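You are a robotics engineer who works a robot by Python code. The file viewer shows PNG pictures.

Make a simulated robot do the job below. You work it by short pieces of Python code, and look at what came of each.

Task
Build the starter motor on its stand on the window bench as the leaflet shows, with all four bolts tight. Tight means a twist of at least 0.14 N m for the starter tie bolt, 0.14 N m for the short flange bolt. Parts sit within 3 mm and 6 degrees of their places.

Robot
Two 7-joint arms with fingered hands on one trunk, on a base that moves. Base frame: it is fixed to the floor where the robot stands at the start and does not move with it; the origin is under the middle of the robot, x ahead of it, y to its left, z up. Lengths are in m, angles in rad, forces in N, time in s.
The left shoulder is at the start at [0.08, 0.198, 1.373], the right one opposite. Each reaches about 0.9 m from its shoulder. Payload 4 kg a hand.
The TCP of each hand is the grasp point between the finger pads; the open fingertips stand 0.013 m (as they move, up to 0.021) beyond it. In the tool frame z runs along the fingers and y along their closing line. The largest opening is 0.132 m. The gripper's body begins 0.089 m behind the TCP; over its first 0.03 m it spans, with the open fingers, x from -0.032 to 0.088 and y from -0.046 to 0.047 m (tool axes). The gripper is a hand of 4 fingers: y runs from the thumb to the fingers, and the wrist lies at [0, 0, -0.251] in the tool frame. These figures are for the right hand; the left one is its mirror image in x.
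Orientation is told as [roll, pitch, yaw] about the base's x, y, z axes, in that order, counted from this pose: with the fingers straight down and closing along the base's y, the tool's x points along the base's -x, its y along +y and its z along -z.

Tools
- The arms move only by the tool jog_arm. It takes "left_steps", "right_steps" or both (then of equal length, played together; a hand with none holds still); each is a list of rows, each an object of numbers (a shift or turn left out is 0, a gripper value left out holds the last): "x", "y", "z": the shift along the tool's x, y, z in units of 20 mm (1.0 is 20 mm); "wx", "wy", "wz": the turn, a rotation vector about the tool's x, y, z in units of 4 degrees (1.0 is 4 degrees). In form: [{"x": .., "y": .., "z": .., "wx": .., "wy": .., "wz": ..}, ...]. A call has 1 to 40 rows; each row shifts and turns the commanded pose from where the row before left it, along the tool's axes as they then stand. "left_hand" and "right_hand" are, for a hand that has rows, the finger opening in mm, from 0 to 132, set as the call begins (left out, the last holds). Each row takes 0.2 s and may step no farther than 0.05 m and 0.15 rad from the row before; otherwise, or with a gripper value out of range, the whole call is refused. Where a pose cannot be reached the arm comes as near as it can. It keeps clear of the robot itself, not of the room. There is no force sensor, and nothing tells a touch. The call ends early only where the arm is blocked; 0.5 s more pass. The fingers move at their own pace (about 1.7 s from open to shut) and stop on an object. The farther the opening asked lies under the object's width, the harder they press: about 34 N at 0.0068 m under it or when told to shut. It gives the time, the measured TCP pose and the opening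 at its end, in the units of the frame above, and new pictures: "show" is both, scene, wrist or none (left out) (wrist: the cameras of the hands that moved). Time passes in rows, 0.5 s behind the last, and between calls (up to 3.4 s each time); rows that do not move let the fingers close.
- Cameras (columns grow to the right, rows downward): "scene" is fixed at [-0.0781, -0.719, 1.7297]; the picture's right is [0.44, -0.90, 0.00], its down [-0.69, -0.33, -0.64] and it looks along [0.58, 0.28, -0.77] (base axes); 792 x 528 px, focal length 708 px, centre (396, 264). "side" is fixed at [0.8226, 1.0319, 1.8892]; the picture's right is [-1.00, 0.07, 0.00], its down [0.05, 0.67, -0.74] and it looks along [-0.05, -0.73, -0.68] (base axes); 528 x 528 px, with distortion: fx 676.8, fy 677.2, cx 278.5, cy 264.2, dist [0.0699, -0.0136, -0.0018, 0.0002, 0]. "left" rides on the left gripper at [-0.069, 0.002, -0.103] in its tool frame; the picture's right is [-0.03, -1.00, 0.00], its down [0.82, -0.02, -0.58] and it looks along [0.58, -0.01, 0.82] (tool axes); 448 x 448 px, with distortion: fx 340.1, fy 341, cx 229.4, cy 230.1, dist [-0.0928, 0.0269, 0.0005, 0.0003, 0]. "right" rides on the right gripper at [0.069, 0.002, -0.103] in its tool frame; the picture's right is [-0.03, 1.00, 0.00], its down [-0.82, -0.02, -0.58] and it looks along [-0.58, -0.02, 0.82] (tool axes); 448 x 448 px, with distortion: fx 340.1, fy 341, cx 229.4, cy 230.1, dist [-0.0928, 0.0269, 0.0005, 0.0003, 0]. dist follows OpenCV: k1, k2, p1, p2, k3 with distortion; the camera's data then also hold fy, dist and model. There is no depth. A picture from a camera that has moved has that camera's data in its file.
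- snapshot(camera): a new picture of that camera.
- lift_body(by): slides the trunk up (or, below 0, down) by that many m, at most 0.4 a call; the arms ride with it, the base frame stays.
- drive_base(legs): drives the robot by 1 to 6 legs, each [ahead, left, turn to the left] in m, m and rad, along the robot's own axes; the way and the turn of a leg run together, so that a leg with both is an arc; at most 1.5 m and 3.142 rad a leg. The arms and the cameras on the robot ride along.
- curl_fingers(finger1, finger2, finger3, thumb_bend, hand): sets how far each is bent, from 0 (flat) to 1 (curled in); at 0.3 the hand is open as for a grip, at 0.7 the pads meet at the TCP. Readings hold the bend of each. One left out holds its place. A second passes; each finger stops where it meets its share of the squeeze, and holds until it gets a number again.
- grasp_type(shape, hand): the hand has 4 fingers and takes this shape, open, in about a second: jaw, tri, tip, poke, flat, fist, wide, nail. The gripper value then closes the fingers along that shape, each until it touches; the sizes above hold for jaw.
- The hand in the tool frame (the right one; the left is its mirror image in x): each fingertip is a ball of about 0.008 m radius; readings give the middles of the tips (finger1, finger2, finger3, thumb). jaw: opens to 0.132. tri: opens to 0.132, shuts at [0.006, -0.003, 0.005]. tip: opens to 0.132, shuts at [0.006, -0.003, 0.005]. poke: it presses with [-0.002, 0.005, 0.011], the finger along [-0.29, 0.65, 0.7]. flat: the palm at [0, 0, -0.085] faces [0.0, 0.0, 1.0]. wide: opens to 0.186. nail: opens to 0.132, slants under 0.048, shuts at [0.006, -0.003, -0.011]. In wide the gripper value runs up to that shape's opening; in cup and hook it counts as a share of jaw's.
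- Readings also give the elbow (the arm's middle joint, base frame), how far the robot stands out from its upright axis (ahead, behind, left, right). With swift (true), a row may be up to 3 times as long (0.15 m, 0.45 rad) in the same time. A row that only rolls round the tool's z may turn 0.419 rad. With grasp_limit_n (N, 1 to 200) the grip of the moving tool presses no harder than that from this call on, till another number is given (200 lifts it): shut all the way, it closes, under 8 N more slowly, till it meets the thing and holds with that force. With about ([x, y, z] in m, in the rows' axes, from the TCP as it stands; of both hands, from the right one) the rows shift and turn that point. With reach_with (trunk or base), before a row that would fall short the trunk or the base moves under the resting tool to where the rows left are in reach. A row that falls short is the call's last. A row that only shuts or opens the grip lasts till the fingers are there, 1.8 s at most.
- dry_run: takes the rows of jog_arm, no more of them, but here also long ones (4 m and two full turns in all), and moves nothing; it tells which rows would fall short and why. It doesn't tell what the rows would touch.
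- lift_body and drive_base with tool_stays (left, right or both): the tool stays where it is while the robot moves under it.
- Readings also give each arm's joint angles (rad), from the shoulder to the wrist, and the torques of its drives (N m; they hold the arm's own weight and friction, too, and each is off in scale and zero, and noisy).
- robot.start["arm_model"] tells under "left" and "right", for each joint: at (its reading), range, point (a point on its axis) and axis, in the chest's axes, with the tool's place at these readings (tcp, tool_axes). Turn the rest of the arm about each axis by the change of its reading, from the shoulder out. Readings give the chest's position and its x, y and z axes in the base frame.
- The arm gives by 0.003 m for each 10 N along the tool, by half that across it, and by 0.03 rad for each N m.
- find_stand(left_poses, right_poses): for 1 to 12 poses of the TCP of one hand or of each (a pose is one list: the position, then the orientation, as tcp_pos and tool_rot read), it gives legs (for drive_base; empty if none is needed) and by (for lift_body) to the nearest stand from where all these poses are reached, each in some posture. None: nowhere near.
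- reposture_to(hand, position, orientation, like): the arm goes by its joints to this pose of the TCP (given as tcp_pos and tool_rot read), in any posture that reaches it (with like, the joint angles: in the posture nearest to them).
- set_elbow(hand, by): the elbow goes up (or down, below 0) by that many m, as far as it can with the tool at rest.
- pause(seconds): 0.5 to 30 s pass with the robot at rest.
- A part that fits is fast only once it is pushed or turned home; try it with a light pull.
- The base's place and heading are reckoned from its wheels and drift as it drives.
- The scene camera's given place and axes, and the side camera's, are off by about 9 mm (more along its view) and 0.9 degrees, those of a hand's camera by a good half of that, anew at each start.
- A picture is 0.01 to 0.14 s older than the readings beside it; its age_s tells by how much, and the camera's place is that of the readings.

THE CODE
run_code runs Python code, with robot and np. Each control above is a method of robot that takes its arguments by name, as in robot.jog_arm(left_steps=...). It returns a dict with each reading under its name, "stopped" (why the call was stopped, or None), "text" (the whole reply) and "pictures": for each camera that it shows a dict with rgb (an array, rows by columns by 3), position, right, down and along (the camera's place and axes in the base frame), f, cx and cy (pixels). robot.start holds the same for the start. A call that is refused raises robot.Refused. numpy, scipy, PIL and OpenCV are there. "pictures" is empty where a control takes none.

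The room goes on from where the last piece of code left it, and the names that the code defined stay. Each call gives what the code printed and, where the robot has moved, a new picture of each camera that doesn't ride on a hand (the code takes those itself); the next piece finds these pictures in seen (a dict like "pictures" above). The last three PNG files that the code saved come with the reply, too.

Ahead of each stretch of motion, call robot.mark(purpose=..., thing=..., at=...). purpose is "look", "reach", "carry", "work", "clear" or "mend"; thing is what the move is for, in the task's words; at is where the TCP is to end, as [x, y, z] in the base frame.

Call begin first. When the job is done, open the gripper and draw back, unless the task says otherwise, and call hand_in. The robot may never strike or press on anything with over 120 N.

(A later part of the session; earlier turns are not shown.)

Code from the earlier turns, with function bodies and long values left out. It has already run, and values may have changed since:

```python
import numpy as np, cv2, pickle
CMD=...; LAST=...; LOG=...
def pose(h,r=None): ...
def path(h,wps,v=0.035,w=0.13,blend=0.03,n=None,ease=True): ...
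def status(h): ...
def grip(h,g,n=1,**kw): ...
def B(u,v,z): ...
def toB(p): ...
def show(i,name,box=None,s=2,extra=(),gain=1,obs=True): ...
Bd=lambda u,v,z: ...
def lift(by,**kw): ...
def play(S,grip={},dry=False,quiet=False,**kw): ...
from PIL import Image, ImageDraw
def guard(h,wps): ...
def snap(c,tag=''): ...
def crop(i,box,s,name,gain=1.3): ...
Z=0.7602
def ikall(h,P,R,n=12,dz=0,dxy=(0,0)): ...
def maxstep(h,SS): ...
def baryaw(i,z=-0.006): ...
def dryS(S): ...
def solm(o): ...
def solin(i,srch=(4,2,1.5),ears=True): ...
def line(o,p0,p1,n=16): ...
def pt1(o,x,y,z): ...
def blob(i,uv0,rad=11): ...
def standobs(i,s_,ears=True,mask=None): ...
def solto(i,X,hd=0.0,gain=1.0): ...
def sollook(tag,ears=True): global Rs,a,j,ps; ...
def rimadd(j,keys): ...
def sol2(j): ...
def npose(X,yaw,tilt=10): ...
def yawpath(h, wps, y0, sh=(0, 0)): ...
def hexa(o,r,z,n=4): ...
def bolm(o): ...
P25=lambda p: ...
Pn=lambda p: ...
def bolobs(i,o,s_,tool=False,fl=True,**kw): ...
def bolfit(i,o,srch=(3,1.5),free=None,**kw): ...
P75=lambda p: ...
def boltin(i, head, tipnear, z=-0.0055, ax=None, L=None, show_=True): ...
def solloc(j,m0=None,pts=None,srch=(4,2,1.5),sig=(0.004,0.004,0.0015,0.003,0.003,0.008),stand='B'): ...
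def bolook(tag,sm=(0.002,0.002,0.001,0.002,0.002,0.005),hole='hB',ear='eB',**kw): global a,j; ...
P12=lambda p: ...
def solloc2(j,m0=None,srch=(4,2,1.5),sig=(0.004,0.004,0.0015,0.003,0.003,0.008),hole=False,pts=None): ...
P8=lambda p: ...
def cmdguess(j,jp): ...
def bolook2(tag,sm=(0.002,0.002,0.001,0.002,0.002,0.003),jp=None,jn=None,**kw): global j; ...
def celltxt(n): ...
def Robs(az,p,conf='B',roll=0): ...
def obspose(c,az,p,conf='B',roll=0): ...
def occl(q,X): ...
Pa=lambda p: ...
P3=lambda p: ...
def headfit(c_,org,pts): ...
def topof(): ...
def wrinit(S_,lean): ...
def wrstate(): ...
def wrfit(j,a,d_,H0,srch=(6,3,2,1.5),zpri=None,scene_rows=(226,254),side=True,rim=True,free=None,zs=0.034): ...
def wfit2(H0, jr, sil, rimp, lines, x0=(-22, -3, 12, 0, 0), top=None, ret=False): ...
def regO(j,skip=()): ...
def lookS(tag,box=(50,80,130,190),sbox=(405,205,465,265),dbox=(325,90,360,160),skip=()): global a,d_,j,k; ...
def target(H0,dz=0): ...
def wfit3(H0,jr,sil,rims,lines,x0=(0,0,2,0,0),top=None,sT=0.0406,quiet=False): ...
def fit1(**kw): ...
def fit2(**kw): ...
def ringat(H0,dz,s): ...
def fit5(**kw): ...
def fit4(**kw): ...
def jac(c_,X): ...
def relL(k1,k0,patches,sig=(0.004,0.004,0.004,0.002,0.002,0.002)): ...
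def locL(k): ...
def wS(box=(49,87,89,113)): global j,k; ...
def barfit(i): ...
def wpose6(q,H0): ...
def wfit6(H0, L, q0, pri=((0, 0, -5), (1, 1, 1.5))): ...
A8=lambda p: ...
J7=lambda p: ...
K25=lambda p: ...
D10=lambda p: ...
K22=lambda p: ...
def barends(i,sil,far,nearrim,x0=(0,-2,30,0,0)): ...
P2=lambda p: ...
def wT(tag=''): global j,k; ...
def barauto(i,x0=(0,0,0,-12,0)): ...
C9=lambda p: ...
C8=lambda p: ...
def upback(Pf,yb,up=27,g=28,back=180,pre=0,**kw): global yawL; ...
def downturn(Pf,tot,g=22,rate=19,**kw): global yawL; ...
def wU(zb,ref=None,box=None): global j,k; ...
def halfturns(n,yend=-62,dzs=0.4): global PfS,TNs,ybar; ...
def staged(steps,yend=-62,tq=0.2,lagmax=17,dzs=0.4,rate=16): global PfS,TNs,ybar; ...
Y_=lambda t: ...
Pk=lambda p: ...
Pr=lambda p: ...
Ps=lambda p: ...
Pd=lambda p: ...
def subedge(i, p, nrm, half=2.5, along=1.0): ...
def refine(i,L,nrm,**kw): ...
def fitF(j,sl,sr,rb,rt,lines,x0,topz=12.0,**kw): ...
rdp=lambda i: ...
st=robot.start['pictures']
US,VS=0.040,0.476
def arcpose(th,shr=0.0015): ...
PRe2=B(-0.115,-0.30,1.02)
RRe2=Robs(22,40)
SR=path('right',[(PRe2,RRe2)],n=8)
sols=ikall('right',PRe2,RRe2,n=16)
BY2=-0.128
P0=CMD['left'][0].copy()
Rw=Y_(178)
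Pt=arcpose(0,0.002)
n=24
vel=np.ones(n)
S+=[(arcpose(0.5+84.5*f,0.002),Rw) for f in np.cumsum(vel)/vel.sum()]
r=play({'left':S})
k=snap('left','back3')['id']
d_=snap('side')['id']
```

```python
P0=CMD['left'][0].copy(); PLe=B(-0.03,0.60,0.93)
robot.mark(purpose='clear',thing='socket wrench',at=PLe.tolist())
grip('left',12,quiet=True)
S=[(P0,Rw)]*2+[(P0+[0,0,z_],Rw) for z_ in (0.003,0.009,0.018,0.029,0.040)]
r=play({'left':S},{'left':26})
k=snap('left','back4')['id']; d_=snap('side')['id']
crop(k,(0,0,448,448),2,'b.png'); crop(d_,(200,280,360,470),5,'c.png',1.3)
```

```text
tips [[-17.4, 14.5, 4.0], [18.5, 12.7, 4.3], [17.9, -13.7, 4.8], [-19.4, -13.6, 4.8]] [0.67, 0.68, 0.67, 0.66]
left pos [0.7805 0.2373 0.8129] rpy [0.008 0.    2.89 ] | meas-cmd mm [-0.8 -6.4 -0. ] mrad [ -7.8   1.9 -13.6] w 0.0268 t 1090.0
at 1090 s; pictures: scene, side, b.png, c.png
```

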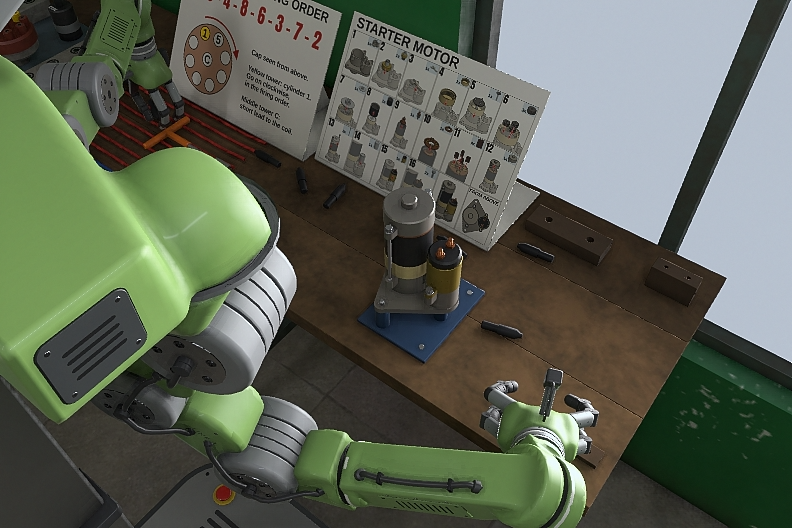

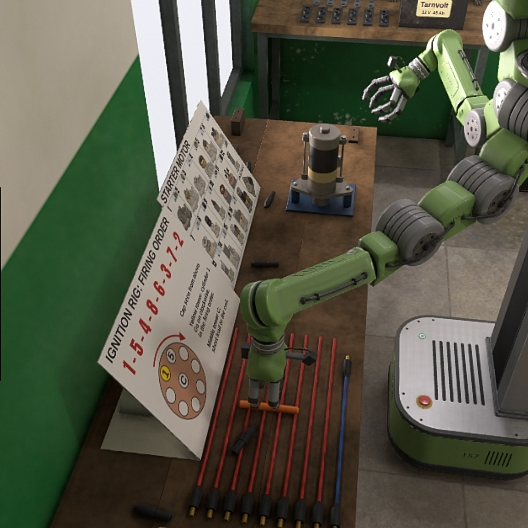

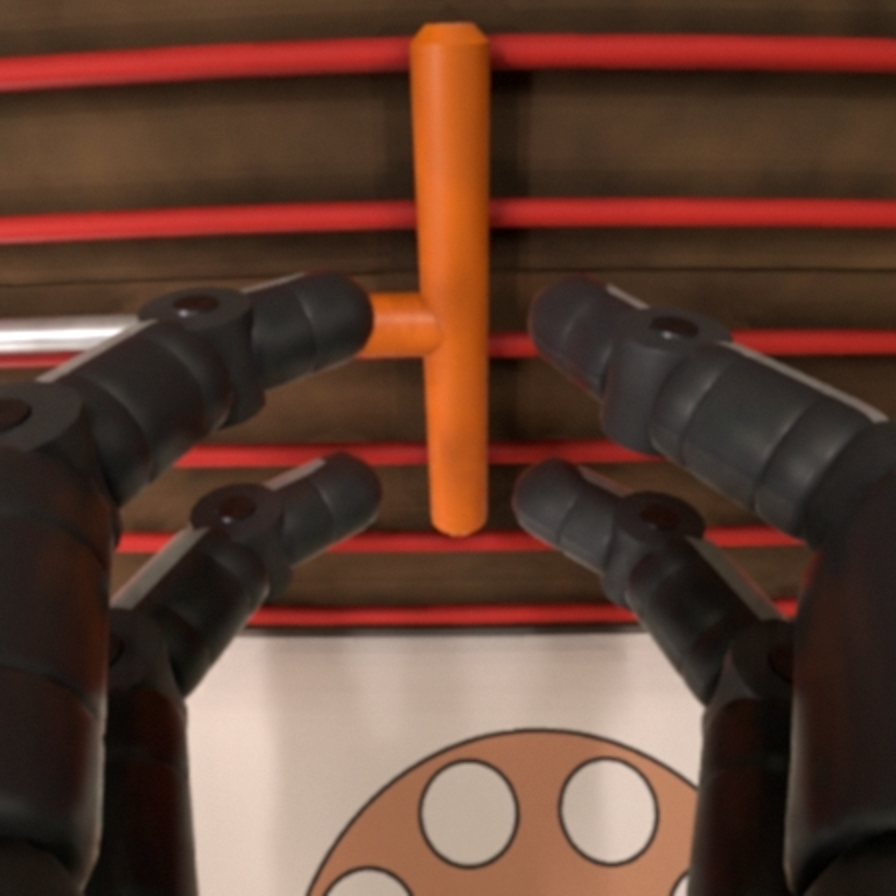

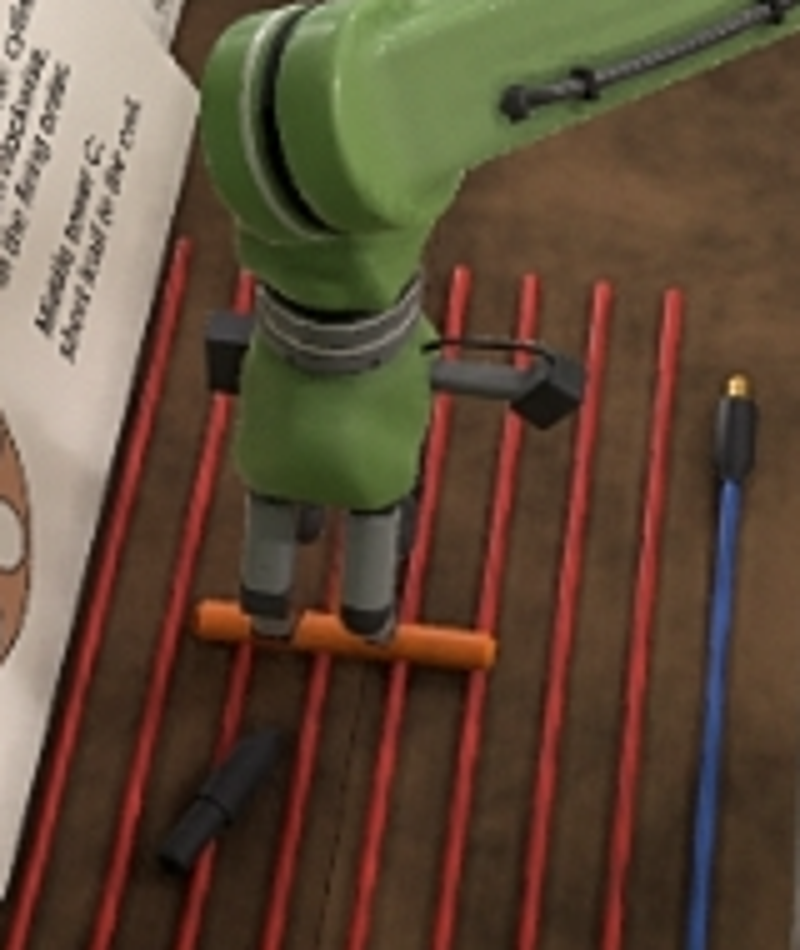

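```python
PLe=B(-0.06,0.62,0.93); S=path('left',[(CMD['left'][0]+Bd(-10,-5,45),Rw),(PLe,Rw)],n=8); guard('left',S[1::2]); r=dryS({'left':S})
if 'every row' in r['text']:
    robot.mark(purpose='clear',thing='socket wrench',at=PLe.tolist())
    r=play({'left':S},{'left':70},grasp_limit_n=200)
d_=snap('side','end')['id']; a=snap('scene','end')['id']; k=snap('left','end')['id']
Image.fromarray(np.hstack([np.array(st['side']['rgb'])[100:528,60:400],LOG[d_]['rgb'][100:528,60:400]])).resize((1700,1070),Image.BICUBIC).save('a.png')
Image.fromarray(np.vstack([np.array(st['scene']['rgb'])[0:500,60:760],LOG[a]['rgb'][0:500,60:760]])).resize((1050,1500),Image.BICUBIC).save('b.png')
crop(d_,(275,110,370,225),9,'c.png',1.3)
```

```text
guard (r,dz,margin) [(0.581, -0.402, 0.227), (0.543, -0.362, 0.176), (0.495, -0.33, 0.109), (0.471, -0.313, 0.072)]
every row is in reach
left pos [0.6658 0.2064 0.9312] rpy [0.004 0.    2.891] | meas-cmd mm [-1.4 -1.2  1.2] mrad [ -3.9   1.  -12.6] w 0.0688 t 1092.1
at 1092 s; pictures: scene, side, a.png, b.png, c.png
```

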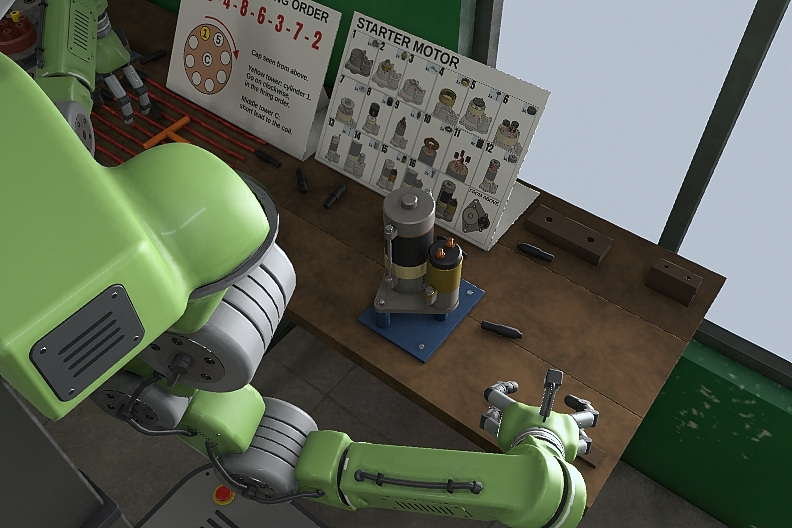

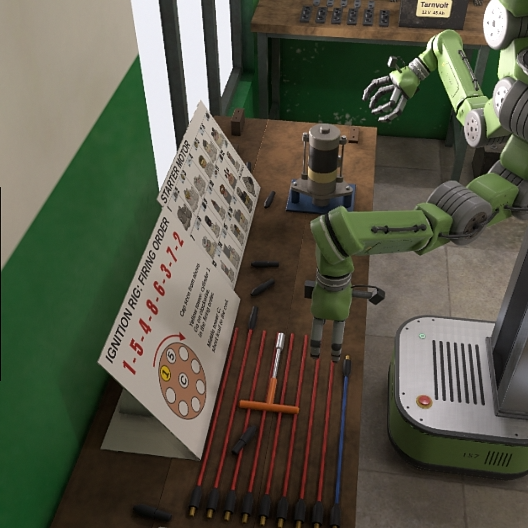

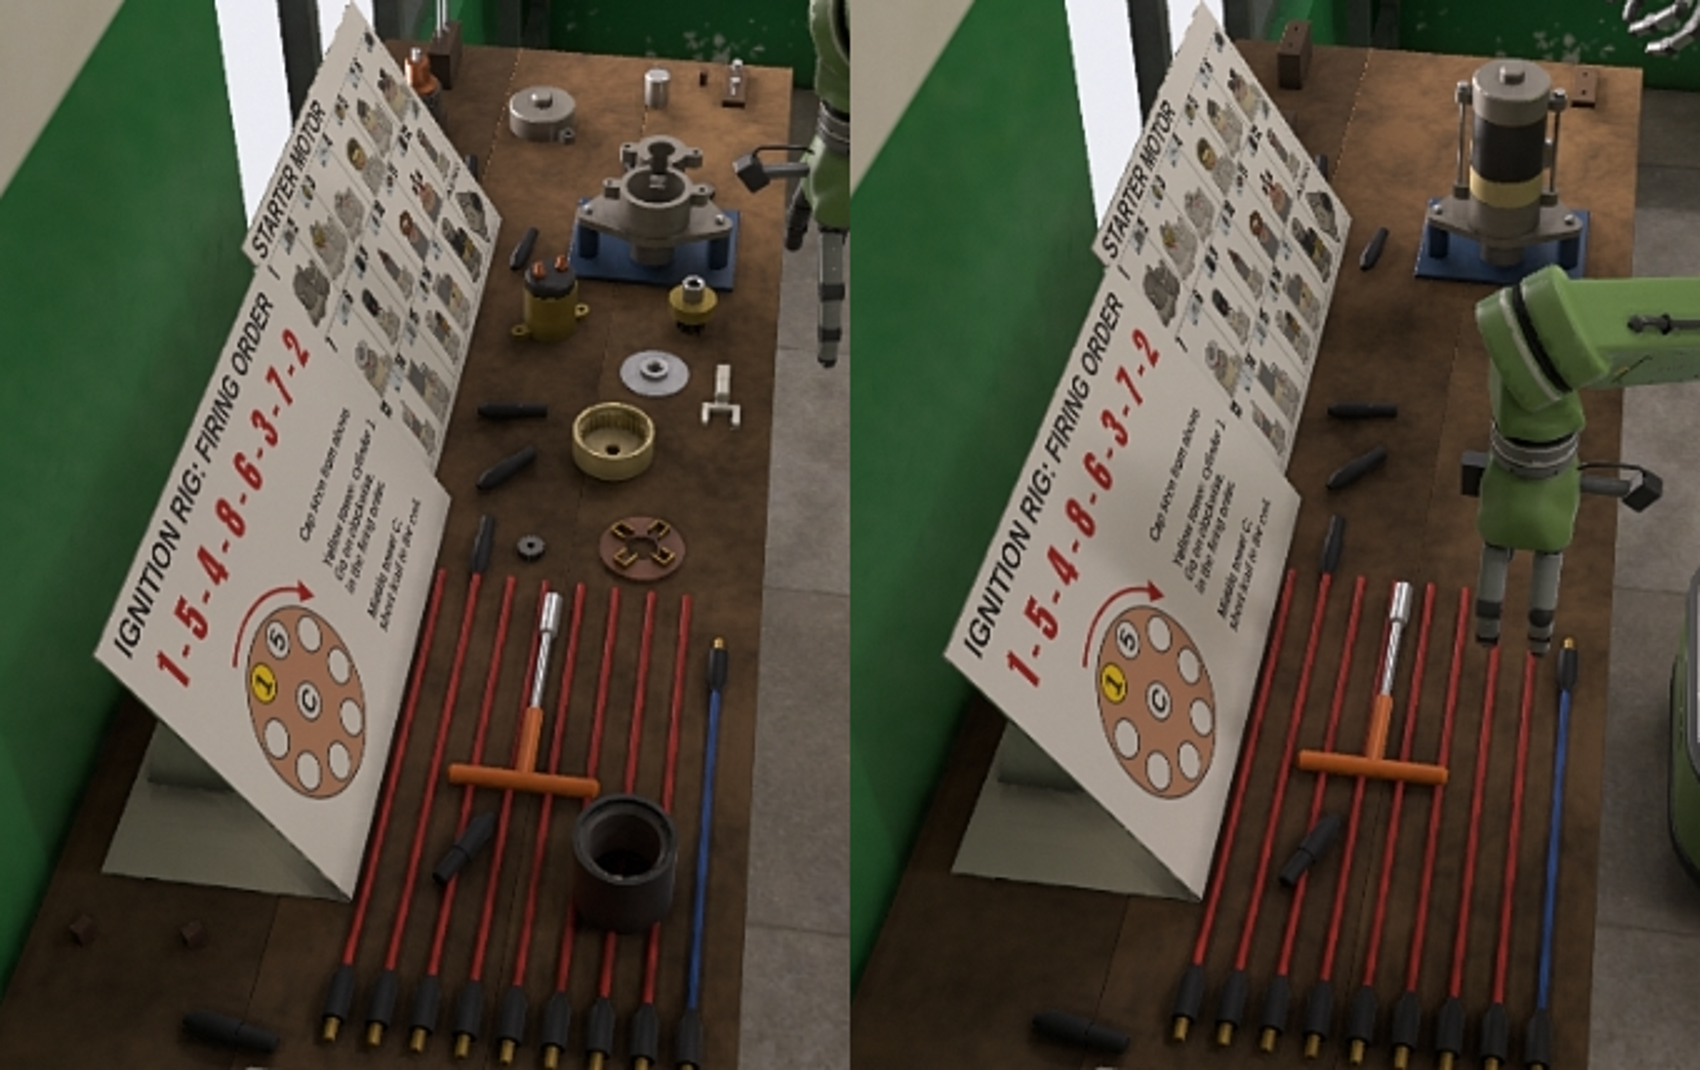

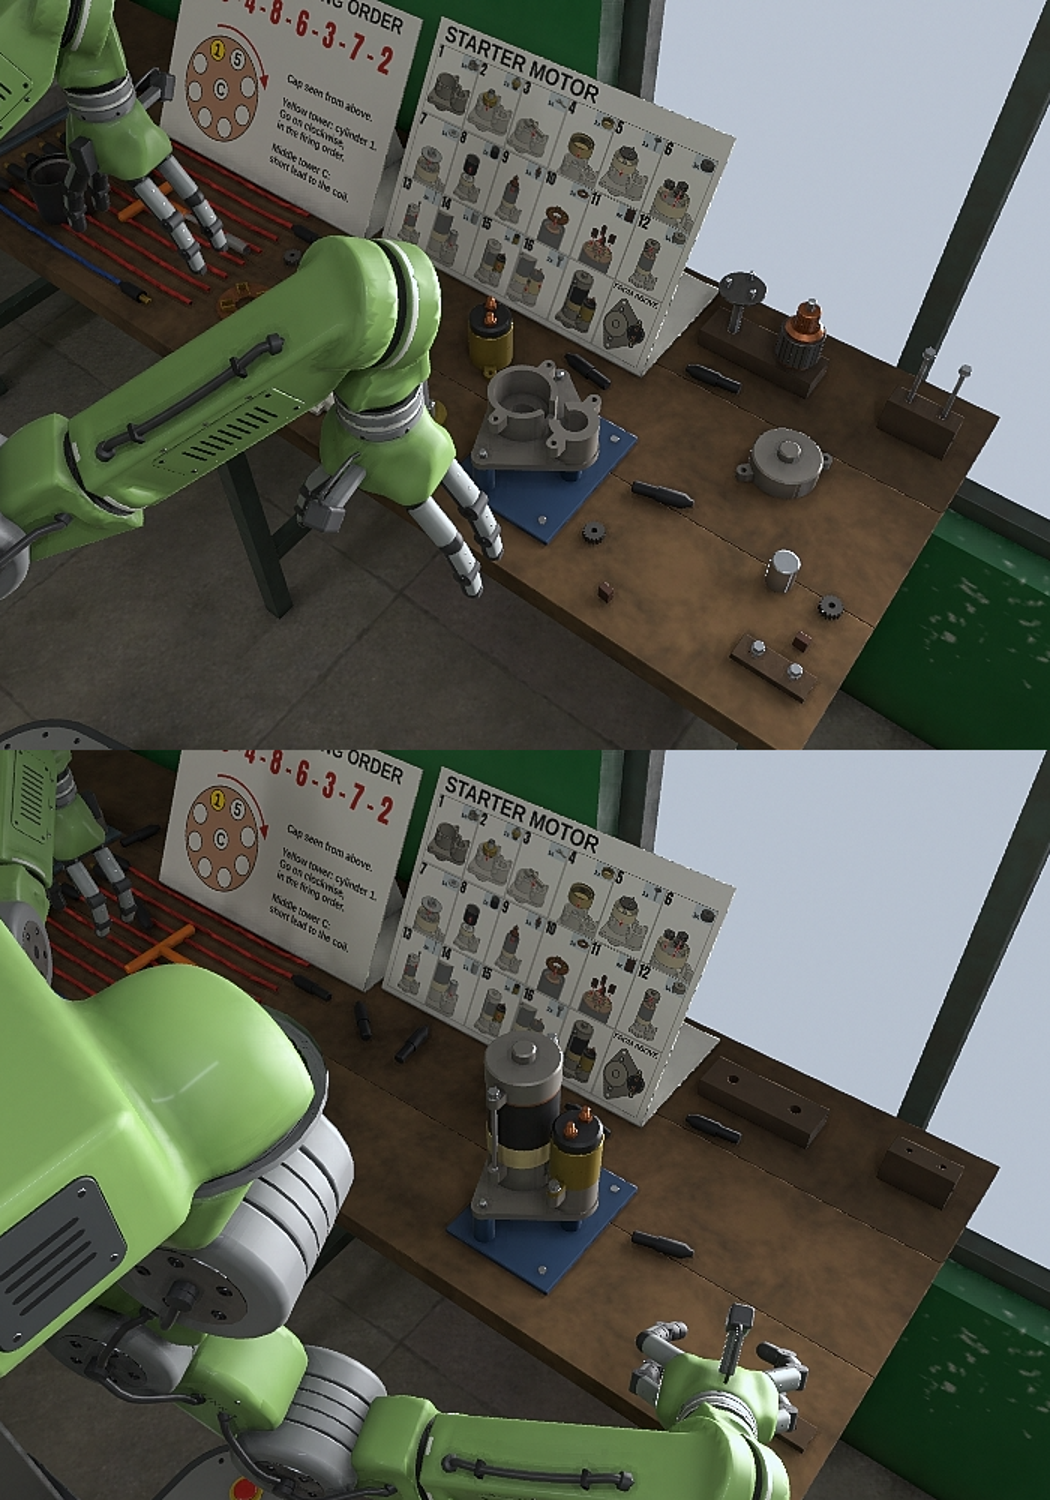

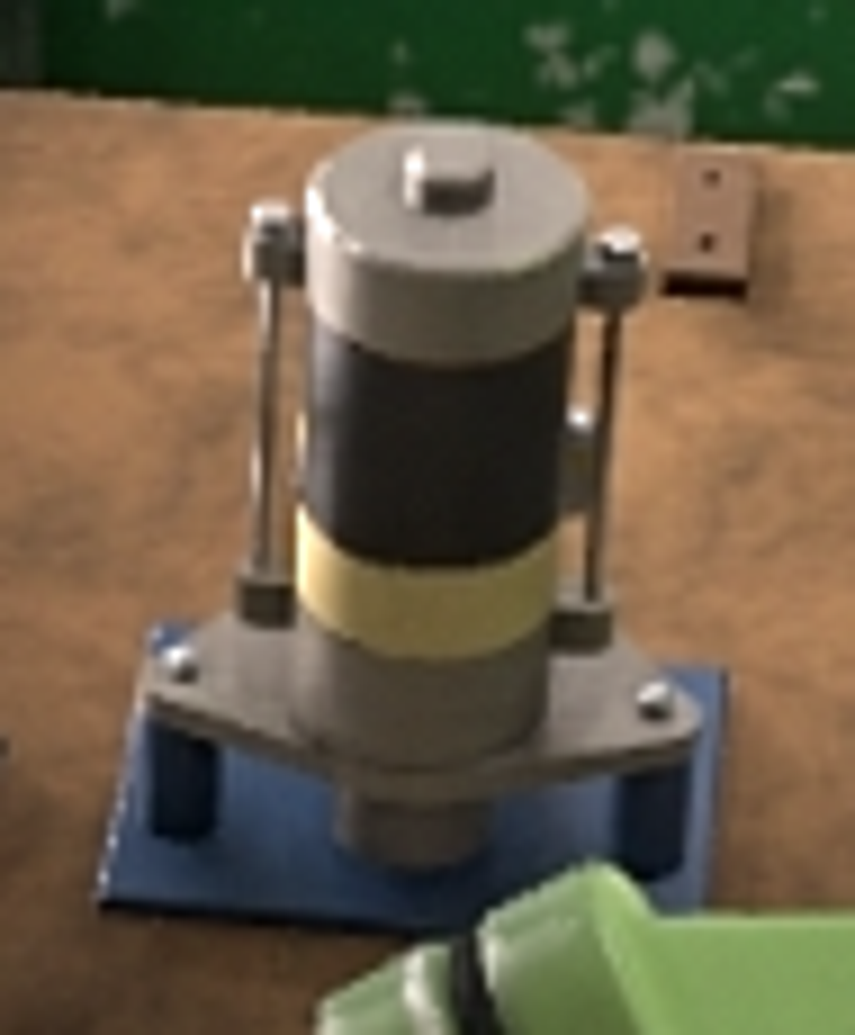

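Request:
hand_in()

```text
Handed in.
```

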